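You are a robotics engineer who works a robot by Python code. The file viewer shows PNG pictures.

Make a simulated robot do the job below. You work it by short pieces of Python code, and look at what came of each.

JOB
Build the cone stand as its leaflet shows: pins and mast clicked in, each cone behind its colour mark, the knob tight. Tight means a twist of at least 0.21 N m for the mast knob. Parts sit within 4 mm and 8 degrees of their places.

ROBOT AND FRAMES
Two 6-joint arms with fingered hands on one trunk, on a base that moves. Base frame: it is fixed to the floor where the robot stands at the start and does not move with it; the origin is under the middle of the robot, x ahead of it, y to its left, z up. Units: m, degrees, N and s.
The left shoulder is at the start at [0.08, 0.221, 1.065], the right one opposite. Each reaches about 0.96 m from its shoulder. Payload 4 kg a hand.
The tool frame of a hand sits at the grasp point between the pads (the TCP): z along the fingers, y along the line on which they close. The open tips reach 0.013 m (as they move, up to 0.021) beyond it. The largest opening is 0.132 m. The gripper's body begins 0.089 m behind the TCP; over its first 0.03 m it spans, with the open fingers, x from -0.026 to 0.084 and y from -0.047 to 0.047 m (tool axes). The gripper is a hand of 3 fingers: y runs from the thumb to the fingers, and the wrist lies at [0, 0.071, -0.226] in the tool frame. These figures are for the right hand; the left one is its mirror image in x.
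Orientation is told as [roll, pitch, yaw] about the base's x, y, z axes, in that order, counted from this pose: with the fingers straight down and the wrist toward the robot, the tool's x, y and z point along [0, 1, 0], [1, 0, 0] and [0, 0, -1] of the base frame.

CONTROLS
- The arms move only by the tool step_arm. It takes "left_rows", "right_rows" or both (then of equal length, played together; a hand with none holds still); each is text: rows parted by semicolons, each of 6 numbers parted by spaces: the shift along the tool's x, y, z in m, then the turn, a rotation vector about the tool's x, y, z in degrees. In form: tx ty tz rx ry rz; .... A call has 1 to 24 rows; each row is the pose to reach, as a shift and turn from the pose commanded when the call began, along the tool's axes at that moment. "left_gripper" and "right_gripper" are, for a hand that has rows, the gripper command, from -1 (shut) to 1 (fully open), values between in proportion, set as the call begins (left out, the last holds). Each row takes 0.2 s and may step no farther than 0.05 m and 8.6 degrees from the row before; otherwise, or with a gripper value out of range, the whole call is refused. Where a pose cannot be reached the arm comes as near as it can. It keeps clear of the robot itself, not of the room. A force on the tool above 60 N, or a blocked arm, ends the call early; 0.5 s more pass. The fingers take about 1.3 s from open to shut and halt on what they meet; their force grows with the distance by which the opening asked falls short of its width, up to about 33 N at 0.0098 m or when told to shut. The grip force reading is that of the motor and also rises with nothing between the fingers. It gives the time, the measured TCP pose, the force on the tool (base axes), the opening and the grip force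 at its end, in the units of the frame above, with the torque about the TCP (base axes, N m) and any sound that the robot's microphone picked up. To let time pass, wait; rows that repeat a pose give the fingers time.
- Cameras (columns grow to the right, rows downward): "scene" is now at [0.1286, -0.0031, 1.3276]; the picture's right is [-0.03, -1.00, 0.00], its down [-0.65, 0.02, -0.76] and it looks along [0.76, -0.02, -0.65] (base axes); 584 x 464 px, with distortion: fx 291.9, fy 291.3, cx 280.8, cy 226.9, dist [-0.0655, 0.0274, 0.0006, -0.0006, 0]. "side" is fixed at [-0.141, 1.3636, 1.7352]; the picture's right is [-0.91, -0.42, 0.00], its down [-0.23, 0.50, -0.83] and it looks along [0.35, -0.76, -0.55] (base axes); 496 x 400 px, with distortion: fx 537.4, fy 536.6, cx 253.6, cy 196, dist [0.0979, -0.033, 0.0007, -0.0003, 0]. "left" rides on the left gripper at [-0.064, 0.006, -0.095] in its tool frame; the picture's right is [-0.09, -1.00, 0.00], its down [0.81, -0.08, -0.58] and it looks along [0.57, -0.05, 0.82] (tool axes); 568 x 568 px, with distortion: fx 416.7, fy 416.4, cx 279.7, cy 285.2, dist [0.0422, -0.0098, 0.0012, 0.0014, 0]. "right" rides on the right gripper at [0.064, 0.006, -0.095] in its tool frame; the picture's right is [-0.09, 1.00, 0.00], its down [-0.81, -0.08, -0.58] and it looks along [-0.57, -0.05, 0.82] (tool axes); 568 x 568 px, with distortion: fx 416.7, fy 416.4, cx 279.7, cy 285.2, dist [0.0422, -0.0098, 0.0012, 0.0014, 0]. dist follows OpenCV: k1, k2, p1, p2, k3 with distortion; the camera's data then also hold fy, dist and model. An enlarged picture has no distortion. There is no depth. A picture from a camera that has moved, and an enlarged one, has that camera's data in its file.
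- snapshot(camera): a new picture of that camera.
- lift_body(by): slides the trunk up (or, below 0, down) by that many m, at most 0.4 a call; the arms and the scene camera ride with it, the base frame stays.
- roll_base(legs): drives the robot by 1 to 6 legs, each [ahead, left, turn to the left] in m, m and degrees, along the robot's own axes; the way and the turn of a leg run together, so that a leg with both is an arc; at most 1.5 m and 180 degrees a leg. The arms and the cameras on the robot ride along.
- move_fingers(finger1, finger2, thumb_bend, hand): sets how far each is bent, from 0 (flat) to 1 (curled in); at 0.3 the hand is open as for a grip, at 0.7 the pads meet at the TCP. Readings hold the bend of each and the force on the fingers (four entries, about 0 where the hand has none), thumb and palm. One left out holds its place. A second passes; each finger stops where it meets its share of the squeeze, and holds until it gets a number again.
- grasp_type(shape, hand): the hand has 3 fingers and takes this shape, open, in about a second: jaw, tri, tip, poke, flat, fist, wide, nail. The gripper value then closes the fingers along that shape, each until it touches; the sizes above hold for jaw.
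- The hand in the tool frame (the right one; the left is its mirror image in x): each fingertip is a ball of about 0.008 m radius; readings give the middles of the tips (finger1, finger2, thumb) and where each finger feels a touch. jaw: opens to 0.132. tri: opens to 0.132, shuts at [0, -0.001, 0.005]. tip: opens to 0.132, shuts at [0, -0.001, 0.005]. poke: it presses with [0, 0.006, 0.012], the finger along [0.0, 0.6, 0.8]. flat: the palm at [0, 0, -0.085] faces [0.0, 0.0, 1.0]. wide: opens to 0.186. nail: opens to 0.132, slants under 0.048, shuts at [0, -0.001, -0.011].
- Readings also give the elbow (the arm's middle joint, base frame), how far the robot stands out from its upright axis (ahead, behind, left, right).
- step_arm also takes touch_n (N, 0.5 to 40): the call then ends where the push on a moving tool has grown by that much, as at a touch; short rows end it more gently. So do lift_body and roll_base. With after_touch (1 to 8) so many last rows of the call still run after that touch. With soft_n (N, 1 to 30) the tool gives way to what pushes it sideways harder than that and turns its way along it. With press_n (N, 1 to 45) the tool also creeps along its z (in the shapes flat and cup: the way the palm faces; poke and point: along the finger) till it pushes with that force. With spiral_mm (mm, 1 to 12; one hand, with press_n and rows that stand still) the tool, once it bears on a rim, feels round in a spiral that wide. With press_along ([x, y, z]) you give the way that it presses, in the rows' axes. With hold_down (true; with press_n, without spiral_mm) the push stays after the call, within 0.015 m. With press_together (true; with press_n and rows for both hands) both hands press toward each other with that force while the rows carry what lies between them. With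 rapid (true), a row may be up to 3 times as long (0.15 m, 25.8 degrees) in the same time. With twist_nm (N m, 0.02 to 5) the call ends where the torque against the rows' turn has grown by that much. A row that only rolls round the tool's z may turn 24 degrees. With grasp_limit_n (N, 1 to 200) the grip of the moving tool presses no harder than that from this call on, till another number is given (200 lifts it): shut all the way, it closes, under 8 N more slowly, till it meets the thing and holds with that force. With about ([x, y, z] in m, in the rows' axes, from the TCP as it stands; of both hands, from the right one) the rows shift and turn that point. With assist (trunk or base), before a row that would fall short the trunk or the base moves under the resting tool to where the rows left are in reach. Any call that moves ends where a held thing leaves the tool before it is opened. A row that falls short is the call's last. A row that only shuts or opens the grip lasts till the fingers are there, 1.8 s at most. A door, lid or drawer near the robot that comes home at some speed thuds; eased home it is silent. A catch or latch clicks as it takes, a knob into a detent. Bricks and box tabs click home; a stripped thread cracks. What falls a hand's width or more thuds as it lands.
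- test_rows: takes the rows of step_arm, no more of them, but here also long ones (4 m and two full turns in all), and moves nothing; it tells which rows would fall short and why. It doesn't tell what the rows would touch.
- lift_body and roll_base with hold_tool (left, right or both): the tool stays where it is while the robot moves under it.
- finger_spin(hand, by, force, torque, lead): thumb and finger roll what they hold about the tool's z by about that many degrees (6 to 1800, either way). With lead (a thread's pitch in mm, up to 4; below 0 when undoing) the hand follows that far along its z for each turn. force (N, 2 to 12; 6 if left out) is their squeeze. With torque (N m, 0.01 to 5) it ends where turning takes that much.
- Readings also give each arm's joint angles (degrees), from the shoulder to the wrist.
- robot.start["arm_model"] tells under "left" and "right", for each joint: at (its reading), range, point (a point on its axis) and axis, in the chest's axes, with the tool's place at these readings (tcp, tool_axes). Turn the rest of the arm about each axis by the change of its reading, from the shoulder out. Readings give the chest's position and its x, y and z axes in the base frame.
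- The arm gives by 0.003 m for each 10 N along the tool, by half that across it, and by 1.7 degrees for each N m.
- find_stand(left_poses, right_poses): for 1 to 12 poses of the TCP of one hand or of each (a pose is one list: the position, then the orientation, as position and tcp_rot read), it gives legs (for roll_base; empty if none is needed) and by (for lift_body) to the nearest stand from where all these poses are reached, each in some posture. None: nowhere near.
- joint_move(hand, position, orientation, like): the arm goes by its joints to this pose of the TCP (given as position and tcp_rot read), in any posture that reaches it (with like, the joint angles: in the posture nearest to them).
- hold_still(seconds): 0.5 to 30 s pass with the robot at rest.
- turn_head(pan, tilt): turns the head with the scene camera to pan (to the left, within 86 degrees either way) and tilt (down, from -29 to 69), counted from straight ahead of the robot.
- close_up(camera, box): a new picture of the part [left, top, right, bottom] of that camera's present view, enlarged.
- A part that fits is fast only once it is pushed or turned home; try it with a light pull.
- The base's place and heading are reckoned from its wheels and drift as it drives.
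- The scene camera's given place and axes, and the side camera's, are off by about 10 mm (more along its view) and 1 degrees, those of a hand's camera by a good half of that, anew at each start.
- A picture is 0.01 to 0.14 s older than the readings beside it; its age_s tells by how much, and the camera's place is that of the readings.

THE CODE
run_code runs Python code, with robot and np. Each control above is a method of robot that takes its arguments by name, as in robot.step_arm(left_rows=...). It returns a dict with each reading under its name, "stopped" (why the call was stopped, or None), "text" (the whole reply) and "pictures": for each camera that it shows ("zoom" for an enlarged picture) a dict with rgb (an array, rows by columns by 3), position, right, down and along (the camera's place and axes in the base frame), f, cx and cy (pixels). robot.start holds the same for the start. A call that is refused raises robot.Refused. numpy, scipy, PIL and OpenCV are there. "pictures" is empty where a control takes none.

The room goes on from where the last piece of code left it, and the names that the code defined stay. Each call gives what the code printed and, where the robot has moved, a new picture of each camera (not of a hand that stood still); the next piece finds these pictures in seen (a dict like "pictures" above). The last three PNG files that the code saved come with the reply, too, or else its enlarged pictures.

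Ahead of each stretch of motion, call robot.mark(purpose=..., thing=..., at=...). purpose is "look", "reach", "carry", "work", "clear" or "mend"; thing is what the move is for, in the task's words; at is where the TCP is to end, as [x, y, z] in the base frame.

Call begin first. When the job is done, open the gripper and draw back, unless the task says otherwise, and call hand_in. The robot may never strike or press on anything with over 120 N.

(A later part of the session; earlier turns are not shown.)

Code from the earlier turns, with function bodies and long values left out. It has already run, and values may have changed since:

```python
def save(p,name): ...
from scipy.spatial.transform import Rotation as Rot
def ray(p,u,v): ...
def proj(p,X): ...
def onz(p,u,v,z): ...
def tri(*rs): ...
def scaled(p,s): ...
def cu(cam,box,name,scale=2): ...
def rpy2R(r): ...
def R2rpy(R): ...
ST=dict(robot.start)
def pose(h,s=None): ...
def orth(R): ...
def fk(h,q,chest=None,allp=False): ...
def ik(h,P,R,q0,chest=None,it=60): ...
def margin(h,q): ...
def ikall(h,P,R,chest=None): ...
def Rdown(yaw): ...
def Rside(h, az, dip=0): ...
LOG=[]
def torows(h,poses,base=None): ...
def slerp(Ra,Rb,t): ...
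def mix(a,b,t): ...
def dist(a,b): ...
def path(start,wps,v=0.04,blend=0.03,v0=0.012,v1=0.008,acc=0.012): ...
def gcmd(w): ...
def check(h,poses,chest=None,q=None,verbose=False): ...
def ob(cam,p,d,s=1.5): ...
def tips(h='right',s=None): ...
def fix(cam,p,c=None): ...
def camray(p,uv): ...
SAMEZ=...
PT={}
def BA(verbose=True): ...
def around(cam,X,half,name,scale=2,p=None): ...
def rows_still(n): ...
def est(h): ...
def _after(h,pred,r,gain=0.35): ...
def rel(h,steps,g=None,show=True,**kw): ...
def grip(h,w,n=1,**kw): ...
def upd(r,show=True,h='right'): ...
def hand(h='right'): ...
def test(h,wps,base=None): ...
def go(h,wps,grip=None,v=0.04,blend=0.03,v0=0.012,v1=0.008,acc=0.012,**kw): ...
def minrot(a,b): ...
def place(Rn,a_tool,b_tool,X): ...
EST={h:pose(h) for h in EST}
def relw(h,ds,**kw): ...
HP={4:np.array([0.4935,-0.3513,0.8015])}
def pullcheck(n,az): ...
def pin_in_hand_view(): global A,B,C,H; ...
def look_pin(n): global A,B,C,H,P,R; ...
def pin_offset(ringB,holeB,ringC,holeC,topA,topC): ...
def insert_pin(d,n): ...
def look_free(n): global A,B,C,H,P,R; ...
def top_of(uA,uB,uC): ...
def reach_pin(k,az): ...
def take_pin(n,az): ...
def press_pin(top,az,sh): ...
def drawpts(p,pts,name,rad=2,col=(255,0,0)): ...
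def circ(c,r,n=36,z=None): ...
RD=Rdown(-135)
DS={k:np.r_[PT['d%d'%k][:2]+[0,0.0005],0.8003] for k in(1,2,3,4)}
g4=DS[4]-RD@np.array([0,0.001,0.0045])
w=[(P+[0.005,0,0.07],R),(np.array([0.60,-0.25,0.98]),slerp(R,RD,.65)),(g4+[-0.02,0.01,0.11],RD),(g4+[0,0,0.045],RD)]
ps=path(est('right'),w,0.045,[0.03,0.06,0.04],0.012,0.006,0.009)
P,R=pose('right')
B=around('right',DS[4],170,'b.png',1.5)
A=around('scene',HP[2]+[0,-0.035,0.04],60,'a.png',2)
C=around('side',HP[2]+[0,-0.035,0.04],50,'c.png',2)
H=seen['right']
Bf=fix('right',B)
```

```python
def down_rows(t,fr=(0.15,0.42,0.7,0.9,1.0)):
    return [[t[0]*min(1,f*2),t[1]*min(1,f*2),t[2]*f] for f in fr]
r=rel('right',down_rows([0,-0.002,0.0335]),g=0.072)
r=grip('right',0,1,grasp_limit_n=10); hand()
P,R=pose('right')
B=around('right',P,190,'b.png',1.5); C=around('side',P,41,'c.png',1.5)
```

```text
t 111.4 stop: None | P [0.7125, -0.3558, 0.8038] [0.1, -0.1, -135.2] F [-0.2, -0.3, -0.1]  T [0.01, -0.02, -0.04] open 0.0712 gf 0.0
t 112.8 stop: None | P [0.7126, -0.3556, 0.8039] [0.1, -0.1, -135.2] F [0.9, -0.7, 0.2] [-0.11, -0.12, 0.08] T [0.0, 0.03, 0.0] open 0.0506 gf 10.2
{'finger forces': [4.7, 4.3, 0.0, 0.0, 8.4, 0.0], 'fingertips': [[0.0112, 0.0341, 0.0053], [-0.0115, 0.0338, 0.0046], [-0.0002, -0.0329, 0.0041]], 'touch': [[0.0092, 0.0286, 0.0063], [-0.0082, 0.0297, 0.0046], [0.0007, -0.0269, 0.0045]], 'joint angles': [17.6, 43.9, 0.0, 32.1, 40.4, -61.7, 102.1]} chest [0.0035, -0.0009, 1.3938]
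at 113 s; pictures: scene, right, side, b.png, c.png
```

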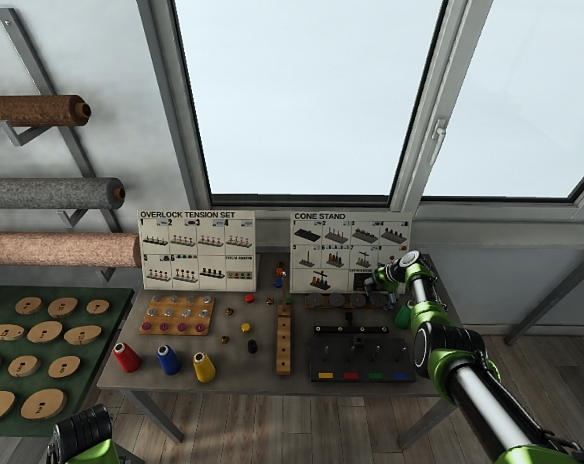

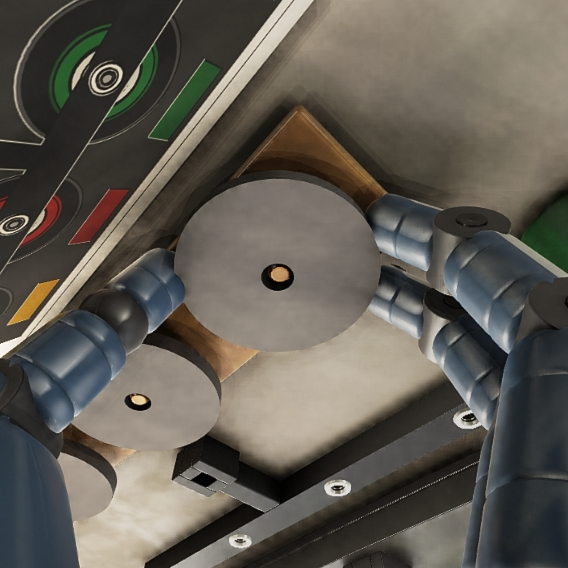

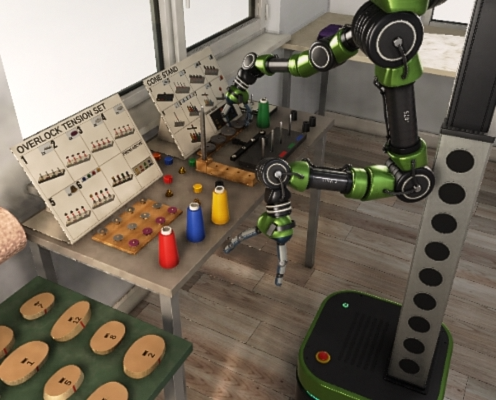

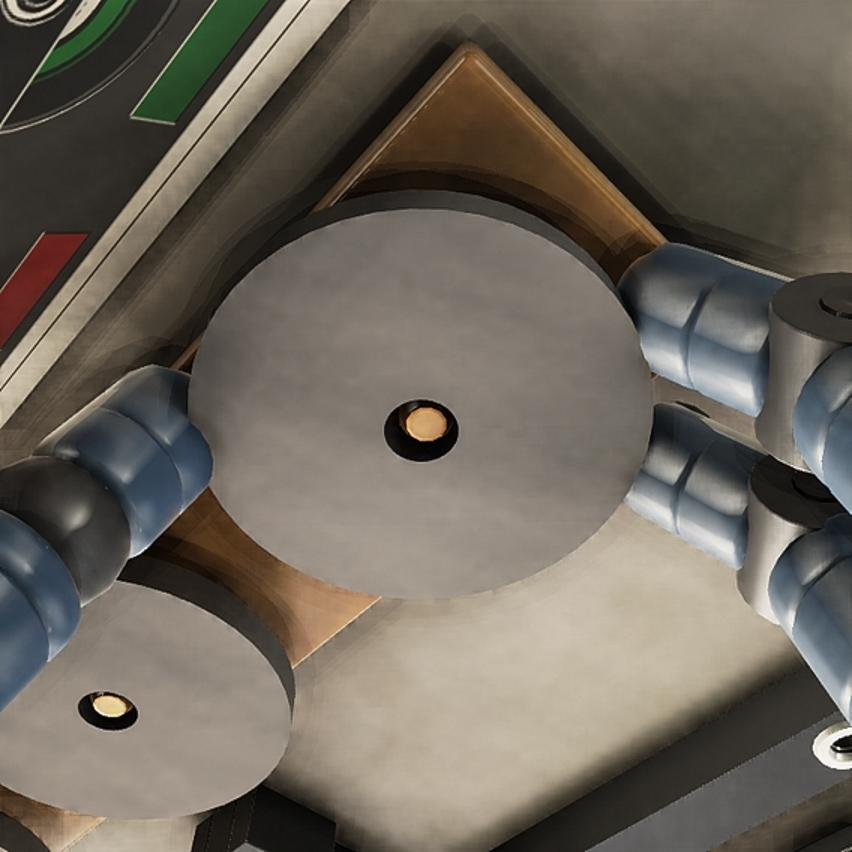

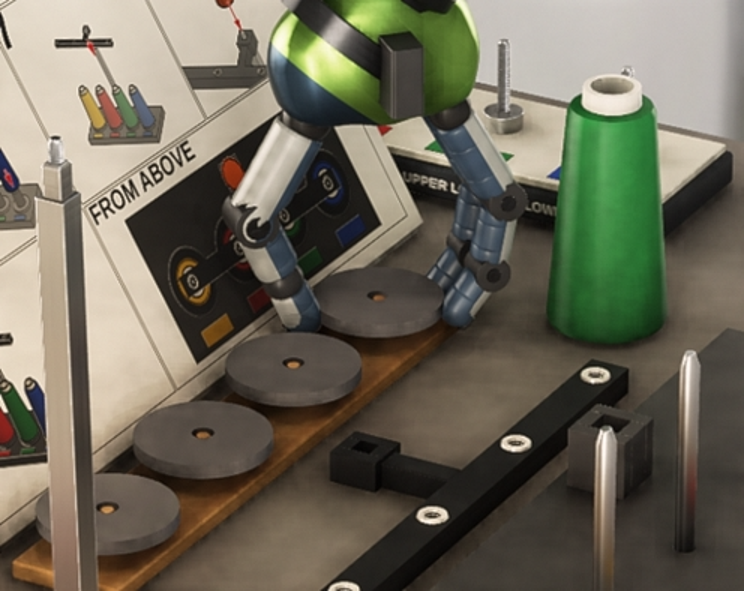

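```python
def on_tool(p,uv,zt,P,R):
    o,d=ray(p,*uv); o=R.T@(o-P); d=R.T@d; return o+d*(zt-o[2])/d[2]
hb=on_tool(fix('right',B),(421.5,430),0.0017,P,R); print(hb)
TP={k:PT['T%d'%k].copy() for k in(1,2,3,4)}
def carry_over(k,yaw,hb,zlow,thing,via=None,clear=0.004):
    P,R=est('right'); R1=Rdown(yaw)
    tg=TP[k]+[0,0,clear]-R1@np.array([hb[0],hb[1],zlow])
    robot.mark(purpose='carry',thing=thing,at=tg.tolist())
    zc=tg[2]+0.014
    w=[(np.r_[P[:2],zc-0.02],R)]+(via or [])+[(np.r_[P[:2]*0.6+tg[:2]*0.4,zc+0.005],slerp(R,R1,.4)),(np.r_[tg[:2],zc],R1),(tg,R1)]
    r=go('right',w,blend=[0.035,0.04,0.014],v=0.045,v0=0.007,acc=0.009,v1=0.004); hand(); return r
r=carry_over(3,-120,hb,0.0077,'first disc')
P,R=pose('right')
B=around('right',P,190,'b.png',1.5); C=around('side',P-[0,0,0.02],30,'c.png',1.5);A=around('scene',P-[0,0,0.02],36,'a.png',1.5)
```

```text
[-0.0015 -0.0009  0.0017]
t 115.7 stop: None | P [0.5022, -0.2811, 0.8989] [0.0, -0.1, -120.1] F [0.5, 0.4, 0.0]  T [0.0, 0.02, -0.06] open 0.05 gf 10.2
{'finger forces': [5.7, 4.5, 0.0, 0.0, 9.5, 0.1], 'fingertips': [[0.0112, 0.0341, 0.0053], [-0.0115, 0.0338, 0.0046], [-0.0002, -0.0329, 0.0041]], 'touch': [[0.0084, 0.0299, 0.005], [-0.0079, 0.0288, 0.0051], [0.0001, -0.0277, 0.004]], 'joint angles': [17.4, 5.6, 0.0, 107.9, 39.5, -100.1, 114.6]} chest [0.0016, 0.0005, 1.3929]
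at 116 s; pictures: scene, right, side, b.png, c.png, a.png
```

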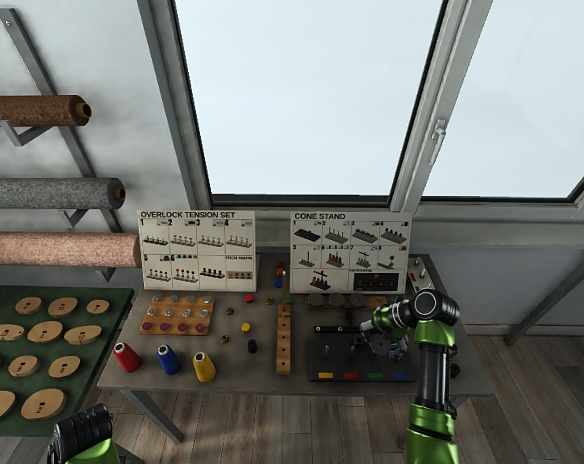

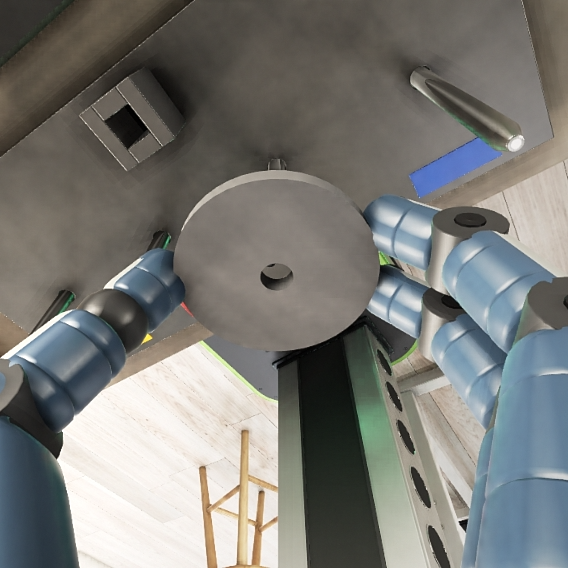

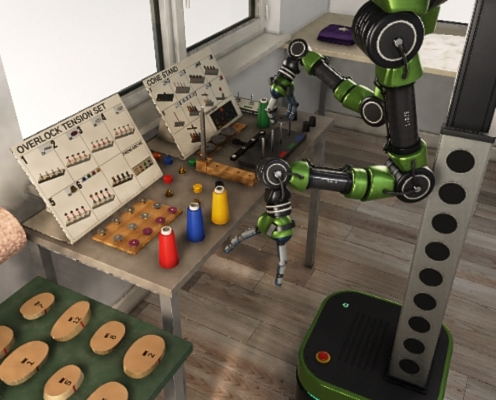

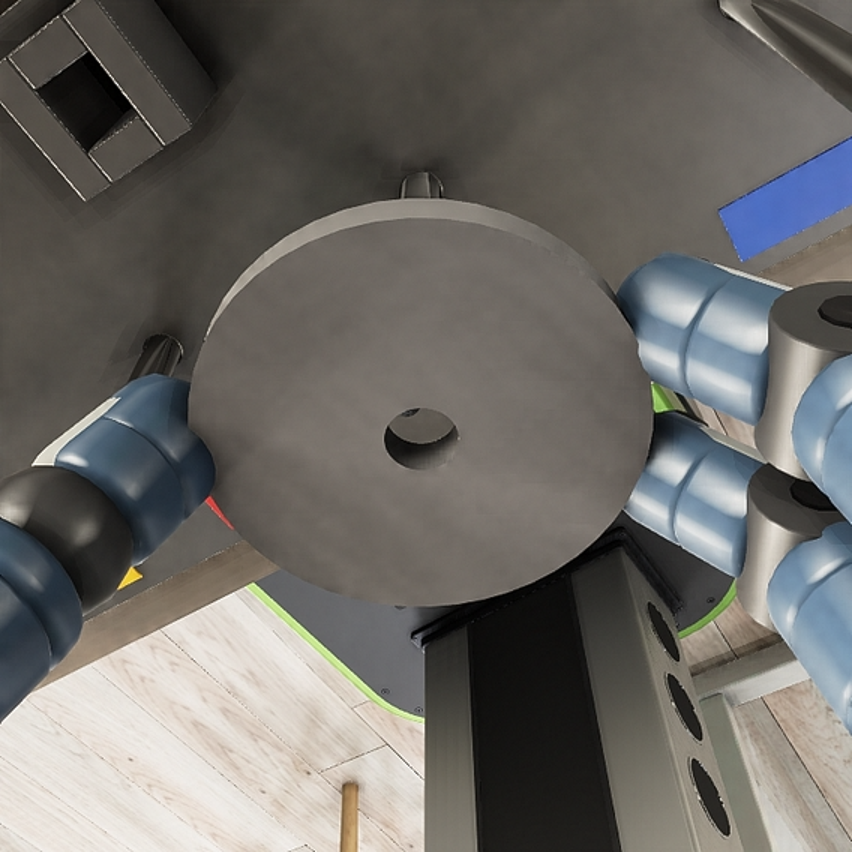

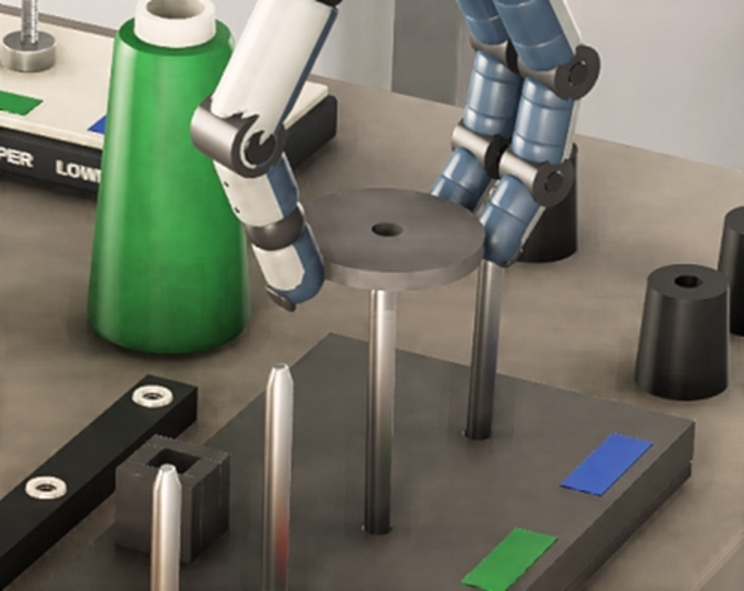

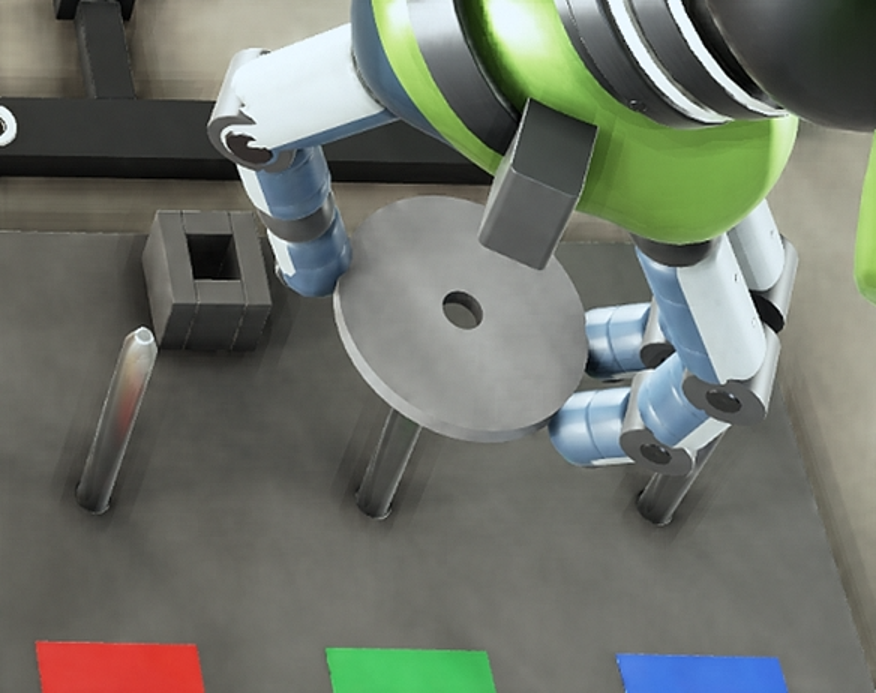

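```python
Xd,e=tri(ray(fix('scene',A),462,310),ray(fix('side',C),387,229)); print(Xd,e)
Xd2,e=tri(ray(fix('scene',A),462,310),ray(fix('side',C),387,229),ray(fix('right',B),421.5,439)); print(Xd2,e,R.T@(Xd2-P))
print('pin foot by hand',onz(fix('right',B),422,192,0.8012),'T4',onz(fix('right',seen['right']),515,143,0.8873),'T2 by others',tri(ray(fix('scene',A),142,336),ray(fix('side',C),280,367)))
```

```text
[ 0.5003 -0.2821  0.8997] [0.0, 0.0]
[ 0.5006 -0.281   0.9001] [1.0, 0.6, 1.5] [-0.0015  0.0007 -0.0012]
pin foot by hand [ 0.4998 -0.2782  0.8012] T4 [ 0.493  -0.35    0.8873] T2 by others (array([ 0.5027, -0.2077,  0.8873]), [0.1, 0.1])
at 116 s; pictures: none, as the robot has not moved
```

```python
def slide_down(k,c,zend,dyaw=0,touch=5,thing='disc'):
    P,R=est('right'); R1=Rot.from_euler('z',dyaw,degrees=True).as_matrix()@R
    lean=np.r_[(PT['h%d'%k]-TP[k])[:2],0]
    p1=P+[c[0],c[1],-0.002]; p2=p1-[0,0,0.014]; p3=np.r_[(p1+lean)[:2],zend]
    robot.mark(purpose='carry',thing=thing,at=p3.tolist())
    ps=[(p1,R),(p1-[0,0,0.004],R),(p1-[0,0,0.009],R),(p2,R)]+[mix((p2,R),(p3,R1),t) for t in np.linspace(0,1,8)[1:]]
    r=upd(robot.step_arm(right_rows=torows('right',ps,(P,R)),touch_n=touch)); _after('right',ps[-1],r); hand(); return r
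r=slide_down(3,(0,0.0028),0.8145,dyaw=-4)
P,R=pose('right')
B=around('right',P,190,'b.png',1.5); C=around('side',P+[0,0,0.02],30,'c.png',1.5);A=around('scene',P+[0,0,0.02],36,'a.png',1.5)
```

```text
t 120.1 stop: stopped in row 11 (right hand): the force on the tool changed by as much as was asked; the commanded pose now lies on the row's line, as far along as the tool got | P [0.5003, -0.2804, 0.8166] [0.2, 0.1, -123.7] F [0.4, 0.4, 0.8]  T [0.01, -0.02, 0.0] open 0.05 gf 10.1
    {'stopped in row 11 (right hand)': "the force on the tool changed by as much as was asked; the commanded pose now lies on the row's line, as far along as the tool got"}
{'finger forces': [5.8, 4.8, 0.1, 0.0, 9.6, 0.1], 'fingertips': [[0.0112, 0.0341, 0.0053], [-0.0115, 0.0338, 0.0046], [-0.0002, -0.0329, 0.0041]], 'touch': [[0.0092, 0.0285, 0.0047], [-0.008, 0.029, 0.0049], [-0.001, -0.0268, 0.0039]], 'joint angles': [17.2, 2.2, 0.0, 97.8, 38.2, -87.1, 108.9]} chest [0.0015, 0.0006, 1.3929]
at 120 s; pictures: scene, right, side, b.png, c.png, a.png
```

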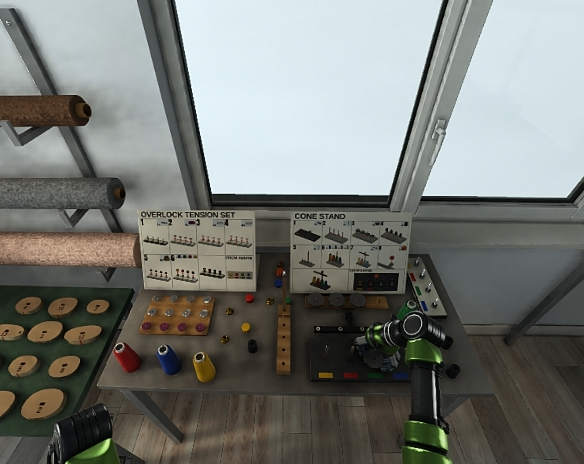

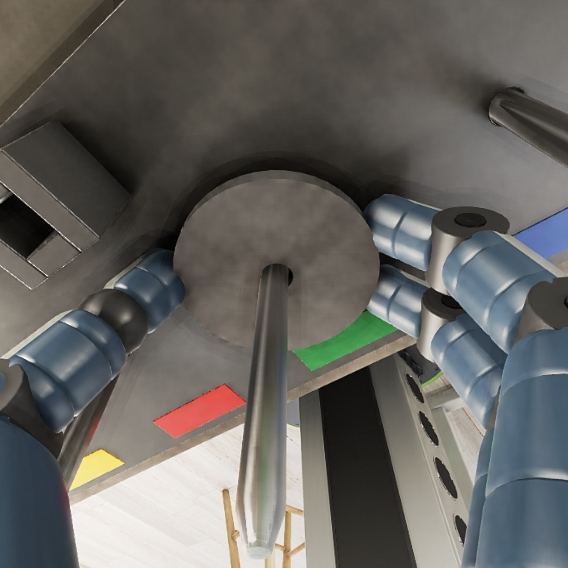

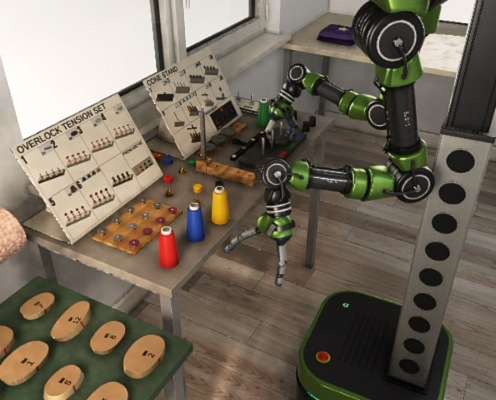

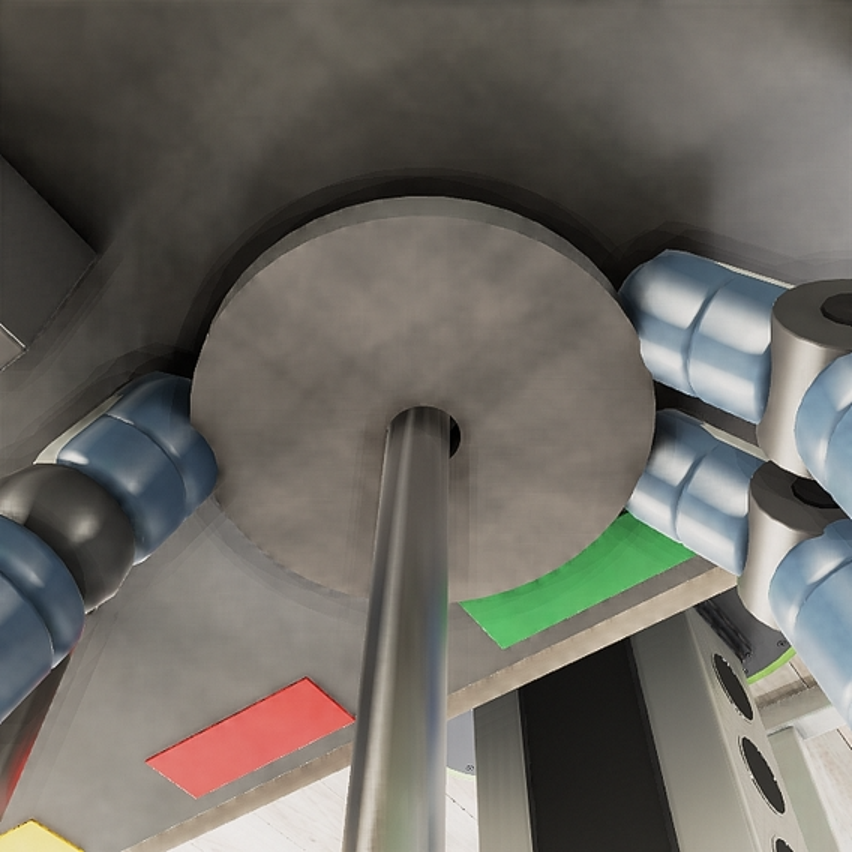

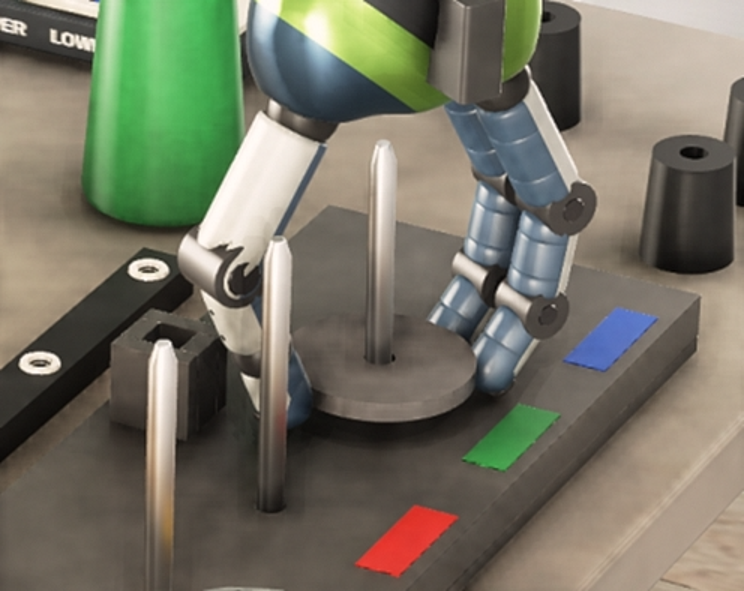

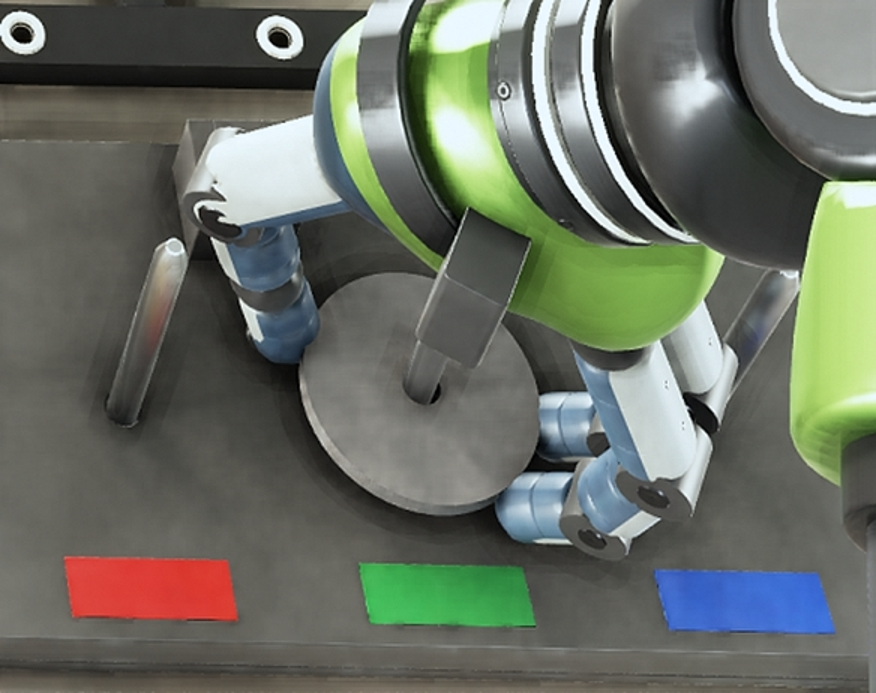

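```python
DS={k:np.r_[PT['d%d'%k][:2],0.7992] for k in(1,2,3,4)}
def reach_disc(k,relopen=0.064,yaw=-135):
    P,R=est('right'); RD=Rdown(yaw)
    robot.mark(purpose='clear',thing='disc',at=[P[0],P[1],0.915])
    grip('right',relopen,1)
    g=DS[k]-RD@np.array([0,0.0008,0.0048])
    robot.mark(purpose='reach',thing='disc',at=g.tolist())
    go('right',[(np.r_[P[:2],0.925],R),(np.r_[g[:2]-[0.012,0],0.90],RD),(g+[0,0,0.022],RD)],blend=[0.022,0.045],v=0.045,v0=0.012,acc=0.01,v1=0.006)
    return g,RD
def finish_disc(g,RD):
    P,R=pose('right'); EST['right']=mix(est('right'),(P,R),0.6)
    r=go('right',[(g,RD)],grip=0.072,v=0.009,v0=0.004,acc=0.003,v1=0.003)
    r=grip('right',0,1,grasp_limit_n=10); hand()
g,RD=reach_disc(3); finish_disc(g,RD)
P,R=pose('right')
B=cu('right',[150,150,410,410],'b.png',1.5); C=around('side',HP[3]+[0,0,0.02],36,'c.png',1.5)
```

```text
t 121.2 stop: None | P [0.5002, -0.2804, 0.8167] [0.2, 0.2, -123.7] F [-0.5, 0.1, -0.4] [0.01, 0.21, -0.04] T [-0.04, 0.02, -0.02] open 0.0631 gf 0.1
t 124.0 stop: None | P [0.7161, -0.2821, 0.8238] [0.0, -0.1, -135.0] F [-0.4, -0.2, -0.3]  T [-0.01, 0.01, -0.01] open 0.063 gf 0.0
t 125.5 stop: None | P [0.717, -0.2825, 0.8055] [0.0, -0.1, -135.0] F [-1.1, 0.5, 0.4]  T [-0.05, 0.01, 0.02] open 0.0708 gf 0.1
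t 126.9 stop: None | P [0.7171, -0.2827, 0.8053] [0.1, -0.1, -135.0] F [0.1, 0.1, 0.2] [-0.15, 0.15, 0.03] T [0.0, 0.01, -0.01] open 0.0504 gf 9.7
{'finger forces': [4.2, 3.9, 0.0, 0.1, 7.9, 0.0], 'fingertips': [[0.0124, 0.0337, 0.0055], [-0.0122, 0.0327, 0.0048], [0.0, -0.0343, 0.003]], 'touch': [[0.0089, 0.027, 0.006], [-0.0083, 0.0288, 0.0045], [0.0001, -0.0272, 0.0041]], 'joint angles': [10.7, 38.6, 0.0, 42.1, 37.2, -61.1, 111.5]} chest [0.0038, -0.0001, 1.3937]
at 127 s; pictures: scene, right, side, b.png, c.png
```

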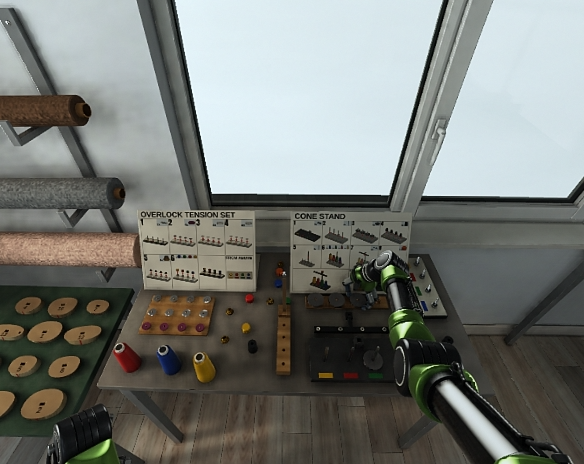

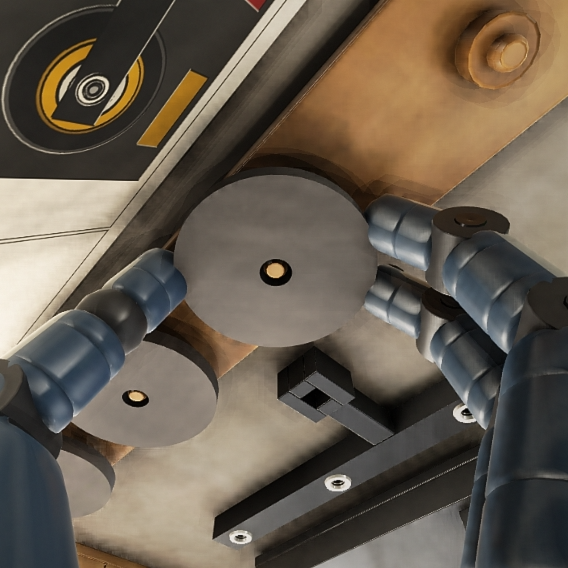

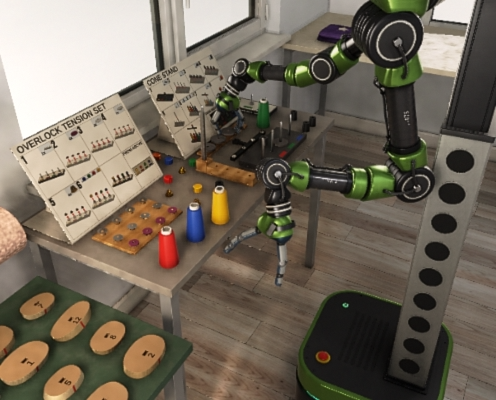

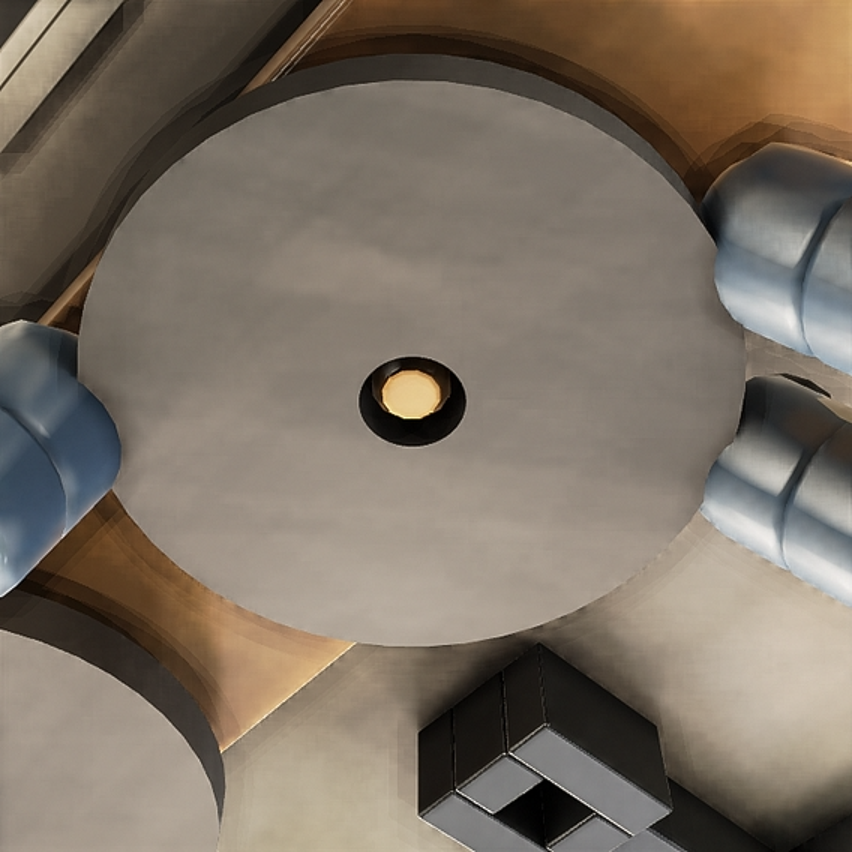

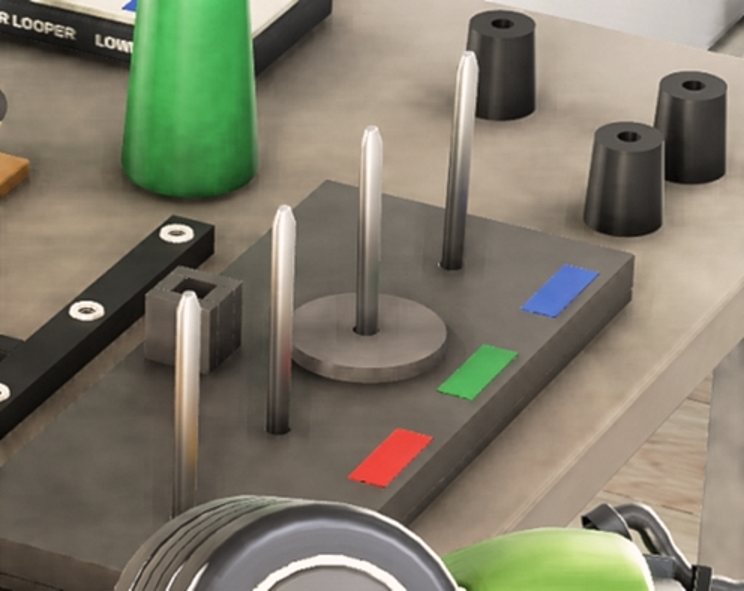

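```python
hb=on_tool(fix('right',B),(412.5,402),0.003,P,R); print(hb)
TP[4]=TP[4]+[0,0.0008,0]
r=carry_over(4,-145,hb,0.008,'second disc')
def look_over():
    global P,R,A,B,C
    P,R=pose('right')
    B=cu('right',[150,120,410,380],'b.png',1.5); C=around('side',P-[0,0,0.02],30,'c.png',1.5);A=around('scene',P-[0,0,0.02],36,'a.png',1.5)
look_over()
```

```text
[-0.0027  0.0011  0.003 ]
t 130.1 stop: None | P [0.494, -0.3519, 0.9005] [-0.1, 0.2, -145.1] F [0.3, 0.4, 0.2]  T [-0.01, -0.06, -0.02] open 0.0507 gf 10.1
{'finger forces': [5.5, 5.2, 0.1, 0.0, 10.0, 0.0], 'fingertips': [[0.0124, 0.0337, 0.0055], [-0.0122, 0.0327, 0.0048], [-0.0007, -0.0333, 0.0045]], 'touch': [[0.0092, 0.0285, 0.005], [-0.0086, 0.0288, 0.005], [0.0005, -0.0277, 0.0041]], 'joint angles': [25.9, 4.2, 0.0, 109.6, 34.4, -91.2, 127.0]} chest [0.0016, -0.0003, 1.394]
at 130 s; pictures: scene, right, side, b.png, c.png, a.png
```

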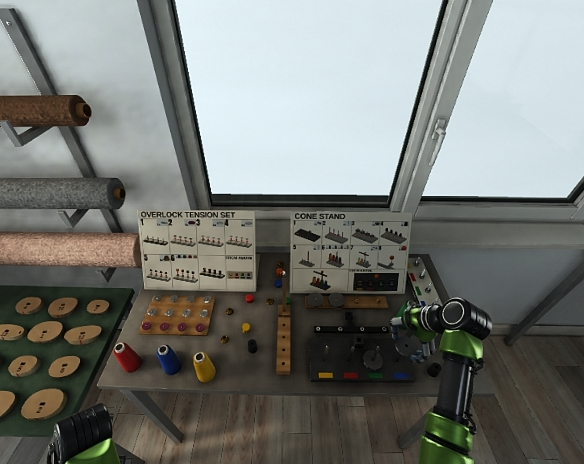

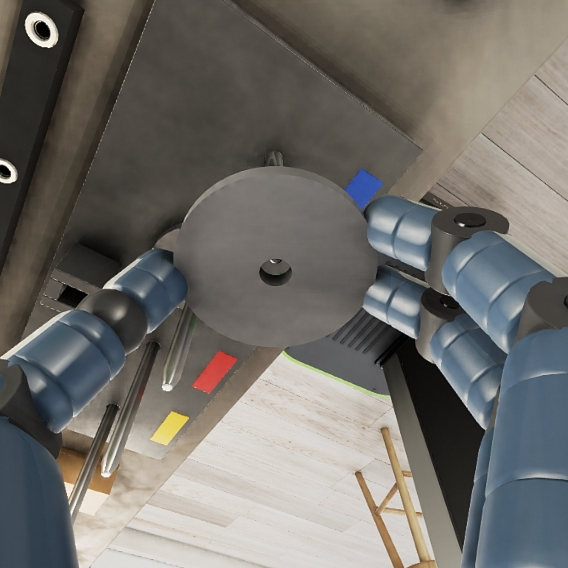

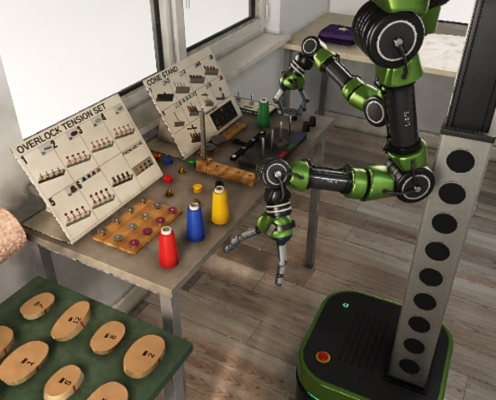

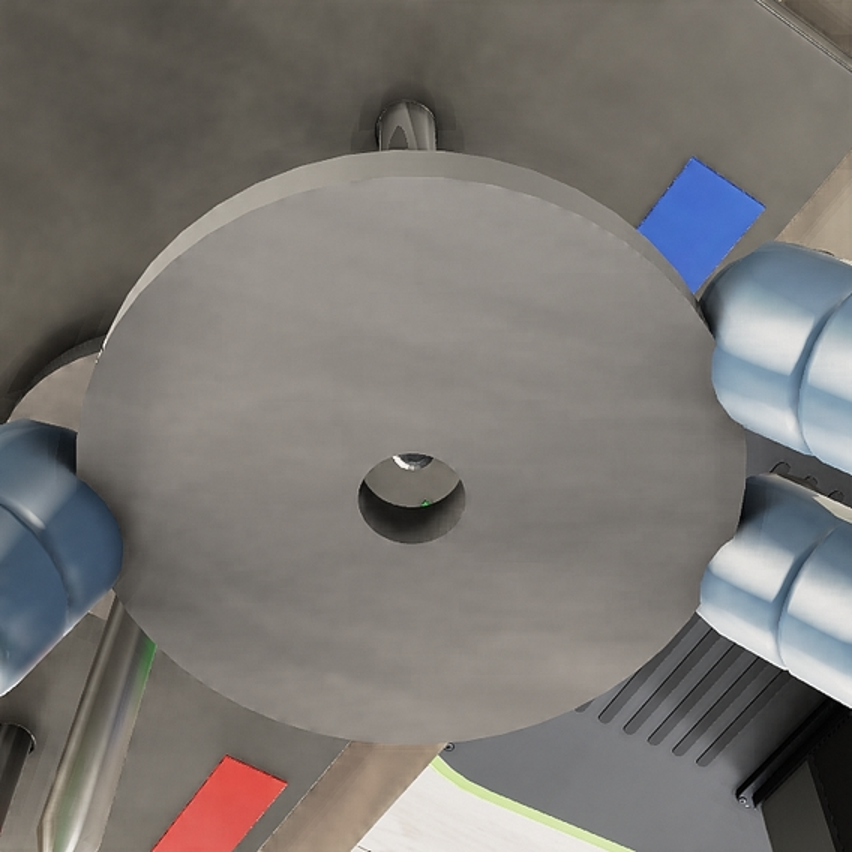

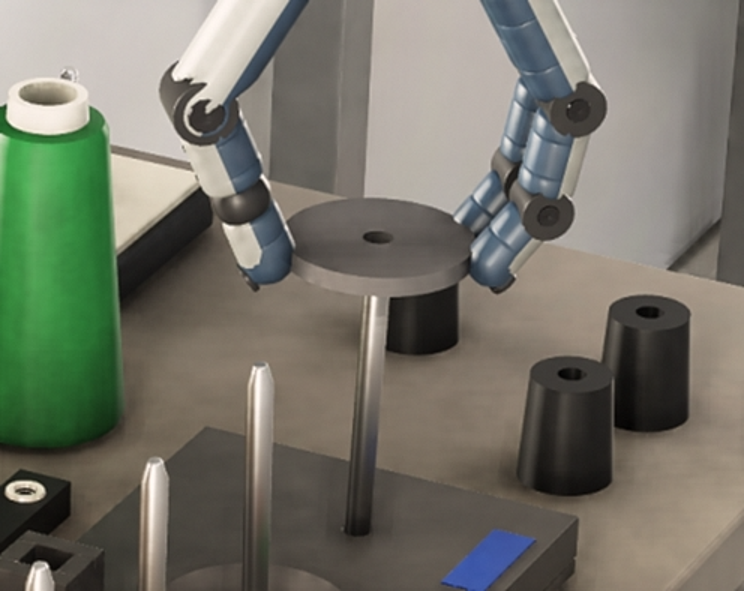

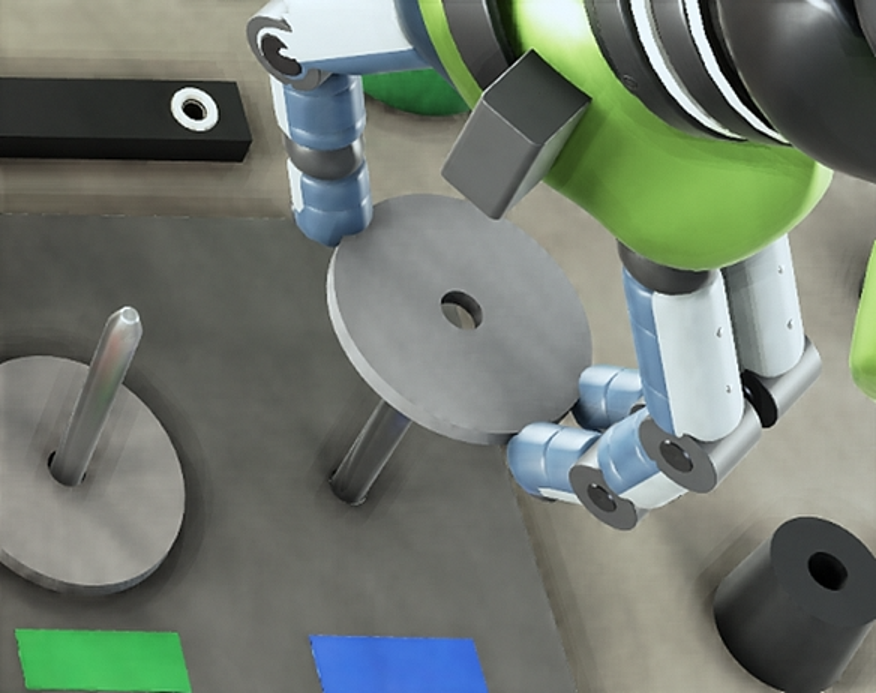

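```python
def disc_off(k,uA,uC,uB,uPin=None):
    Xd,e=tri(ray(fix('scene',A),*uA),ray(fix('side',C),*uC)); c1=PT['T%d'%k]-Xd; print('scene+side',Xd,e,c1)
    if uPin:
        a=on_tool(fix('right',B),uB,0.003,P,R); b=on_tool(fix('right',B),uPin,0.003+Xd[2]-0.8873,P,R); c2=R@(b-a); print('hand',c2); return ((c1+c2)/2)[:2]
    return c1[:2]
c=disc_off(4,(462,309),(377,237),(412,499),(411,452)); print(c)
assert np.linalg.norm(c)<0.004
r=slide_down(4,c,0.8165)
look_over()
```

```text
scene+side [ 0.4933 -0.3537  0.8976] [0.1, 0.1] [-0.0016  0.0024 -0.0103]
hand [-0.0005  0.0013 -0.0103]
[-0.001   0.0019]
t 134.6 stop: None | P [0.4951, -0.3512, 0.8165] [-0.1, 0.1, -145.1] F [-1.1, 0.4, 1.2]  T [-0.03, 0.08, 0.01] open 0.0507 gf 10.4
{'finger forces': [6.9, 5.7, 0.1, 0.0, 9.7, 0.0], 'fingertips': [[0.0124, 0.0337, 0.0055], [-0.0122, 0.0327, 0.0048], [-0.0007, -0.0333, 0.0045]], 'touch': [[0.0102, 0.0304, 0.0064], [-0.008, 0.0279, 0.0048], [0.0005, -0.0262, 0.0044]], 'joint angles': [25.7, 2.3, 0.0, 97.7, 34.9, -79.8, 119.3]} chest [0.0013, -0.0001, 1.3941]
at 135 s; pictures: scene, right, side, b.png, c.png, a.png
```

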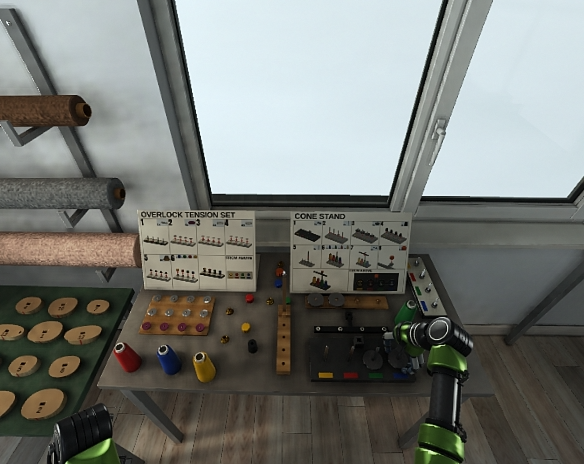

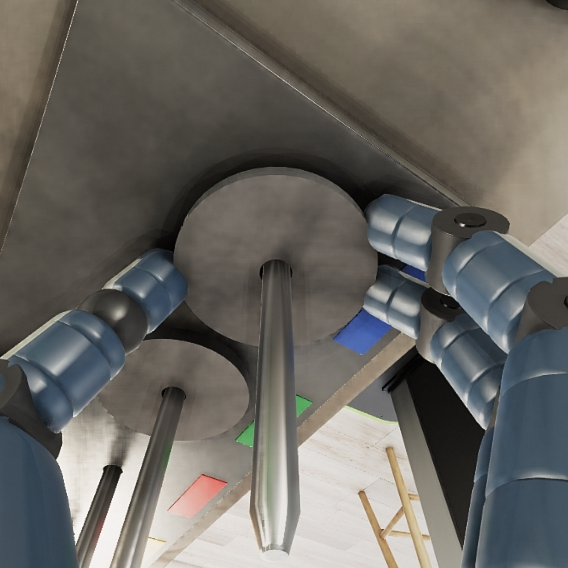

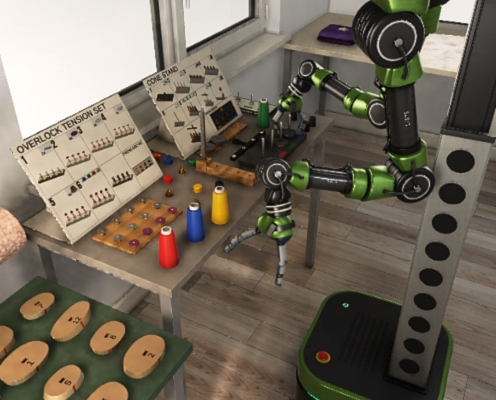

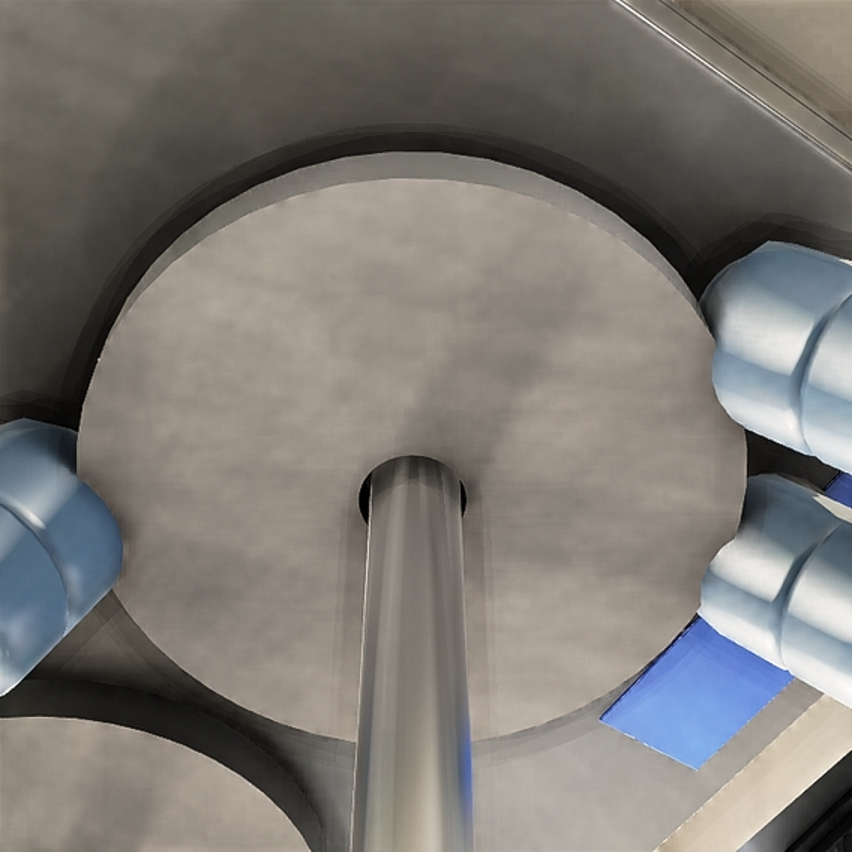

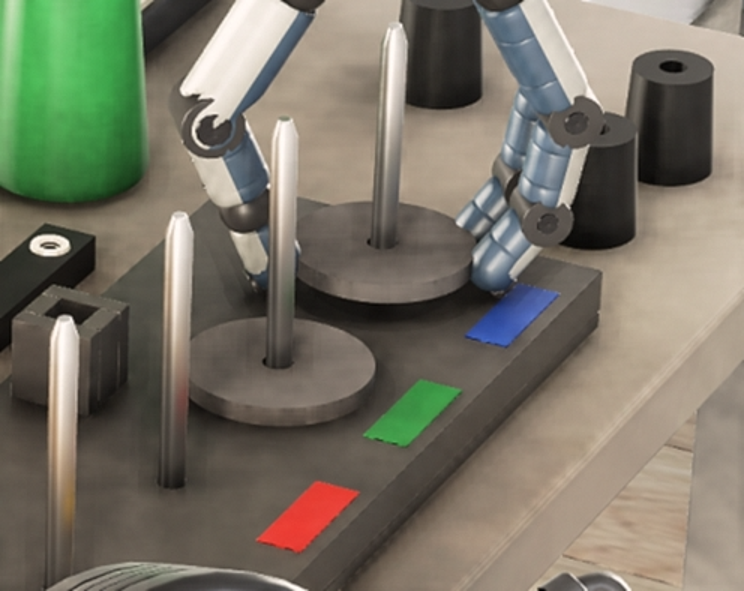

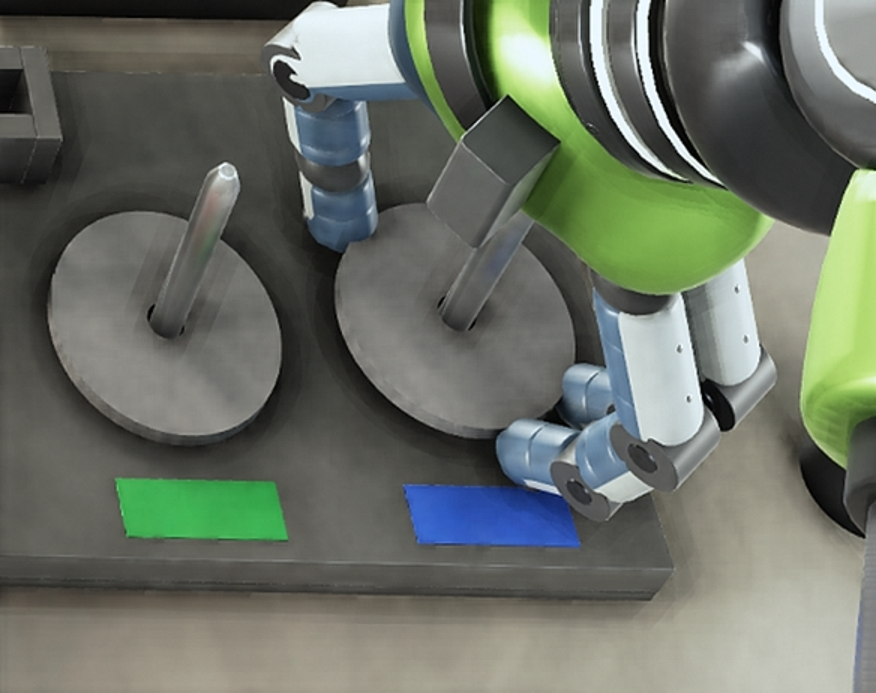

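```python
def held(n=3,zr=(0.001,0.009)):
    t=ST.get('right_touch'); assert 'right_touch' in LOG[-1] and sum(x is not None for x in t)>=n and all(zr[0]<x[2]<zr[1] for x in t if x is not None),t
g,RD=reach_disc(2); finish_disc(g,RD); held()
P,R=pose('right'); hb=R.T@(DS[2]-P); print(hb)
TP[2]=PT['T2']+[0,0.0012,0]
r=carry_over(2,-148,np.array([-0.002,0.0005]),0.008,'third disc')
look_over()
```

```text
t 136.2 stop: None | P [0.4968, -0.3522, 0.8164] [-0.2, -0.1, -145.1] F [0.5, -0.6, 1.2] [-0.07, 0.32, 1.62] T [-0.03, 0.05, 0.03] open 0.0653 gf 0.0
t 139.7 stop: None | P [0.7218, -0.2091, 0.8252] [-0.1, -0.1, -135.0] F [0.2, 0.1, 0.1]  T [0.0, 0.04, 0.05] open 0.0635 gf 0.0
t 141.1 stop: None | P [0.7204, -0.2095, 0.8044] [-0.1, -0.1, -135.0] F [-0.3, -0.4, -0.2]  T [0.01, 0.04, 0.0] open 0.0717 gf 0.0
t 142.5 stop: None | P [0.7204, -0.2096, 0.8041] [-0.1, -0.1, -135.0] F [-1.3, 0.8, -0.2] [0.04, 0.05, 0.0] T [-0.01, -0.02, -0.01] open 0.051 gf 10.1
{'finger forces': [4.8, 3.9, 0.0, 0.0, 8.6, 0.1], 'fingertips': [[0.0119, 0.0338, 0.005], [-0.0113, 0.034, 0.0048], [-0.0005, -0.0327, 0.004]], 'touch': [[0.0095, 0.0297, 0.0053], [-0.0081, 0.0293, 0.0051], [0.0007, -0.0265, 0.0042]], 'joint angles': [3.7, 37.1, 0.0, 44.5, 34.7, -57.9, 118.7]} chest [0.0028, 0.0004, 1.394]
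[-0.0003  0.0001  0.0049]
t 145.4 stop: None | P [0.5036, -0.2074, 0.8999] [0.1, 0.1, -148.1] F [-0.1, 0.0, 0.4]  T [0.03, 0.01, 0.02] open 0.0506 gf 10.3
{'finger forces': [5.4, 4.5, 0.0, 0.0, 9.4, 0.1], 'fingertips': [[0.0119, 0.0338, 0.005], [-0.0122, 0.0328, 0.005], [0.0001, -0.033, 0.0024]], 'touch': [[0.009, 0.0291, 0.0054], [-0.0078, 0.0282, 0.0056], [-0.0008, -0.027, 0.0041]], 'joint angles': [3.8, -0.3, 0.0, 114.5, 22.4, -80.7, 147.3]} chest [0.0018, -0.0003, 1.3936]
at 145 s; pictures: scene, right, side, b.png, c.png, a.png
```

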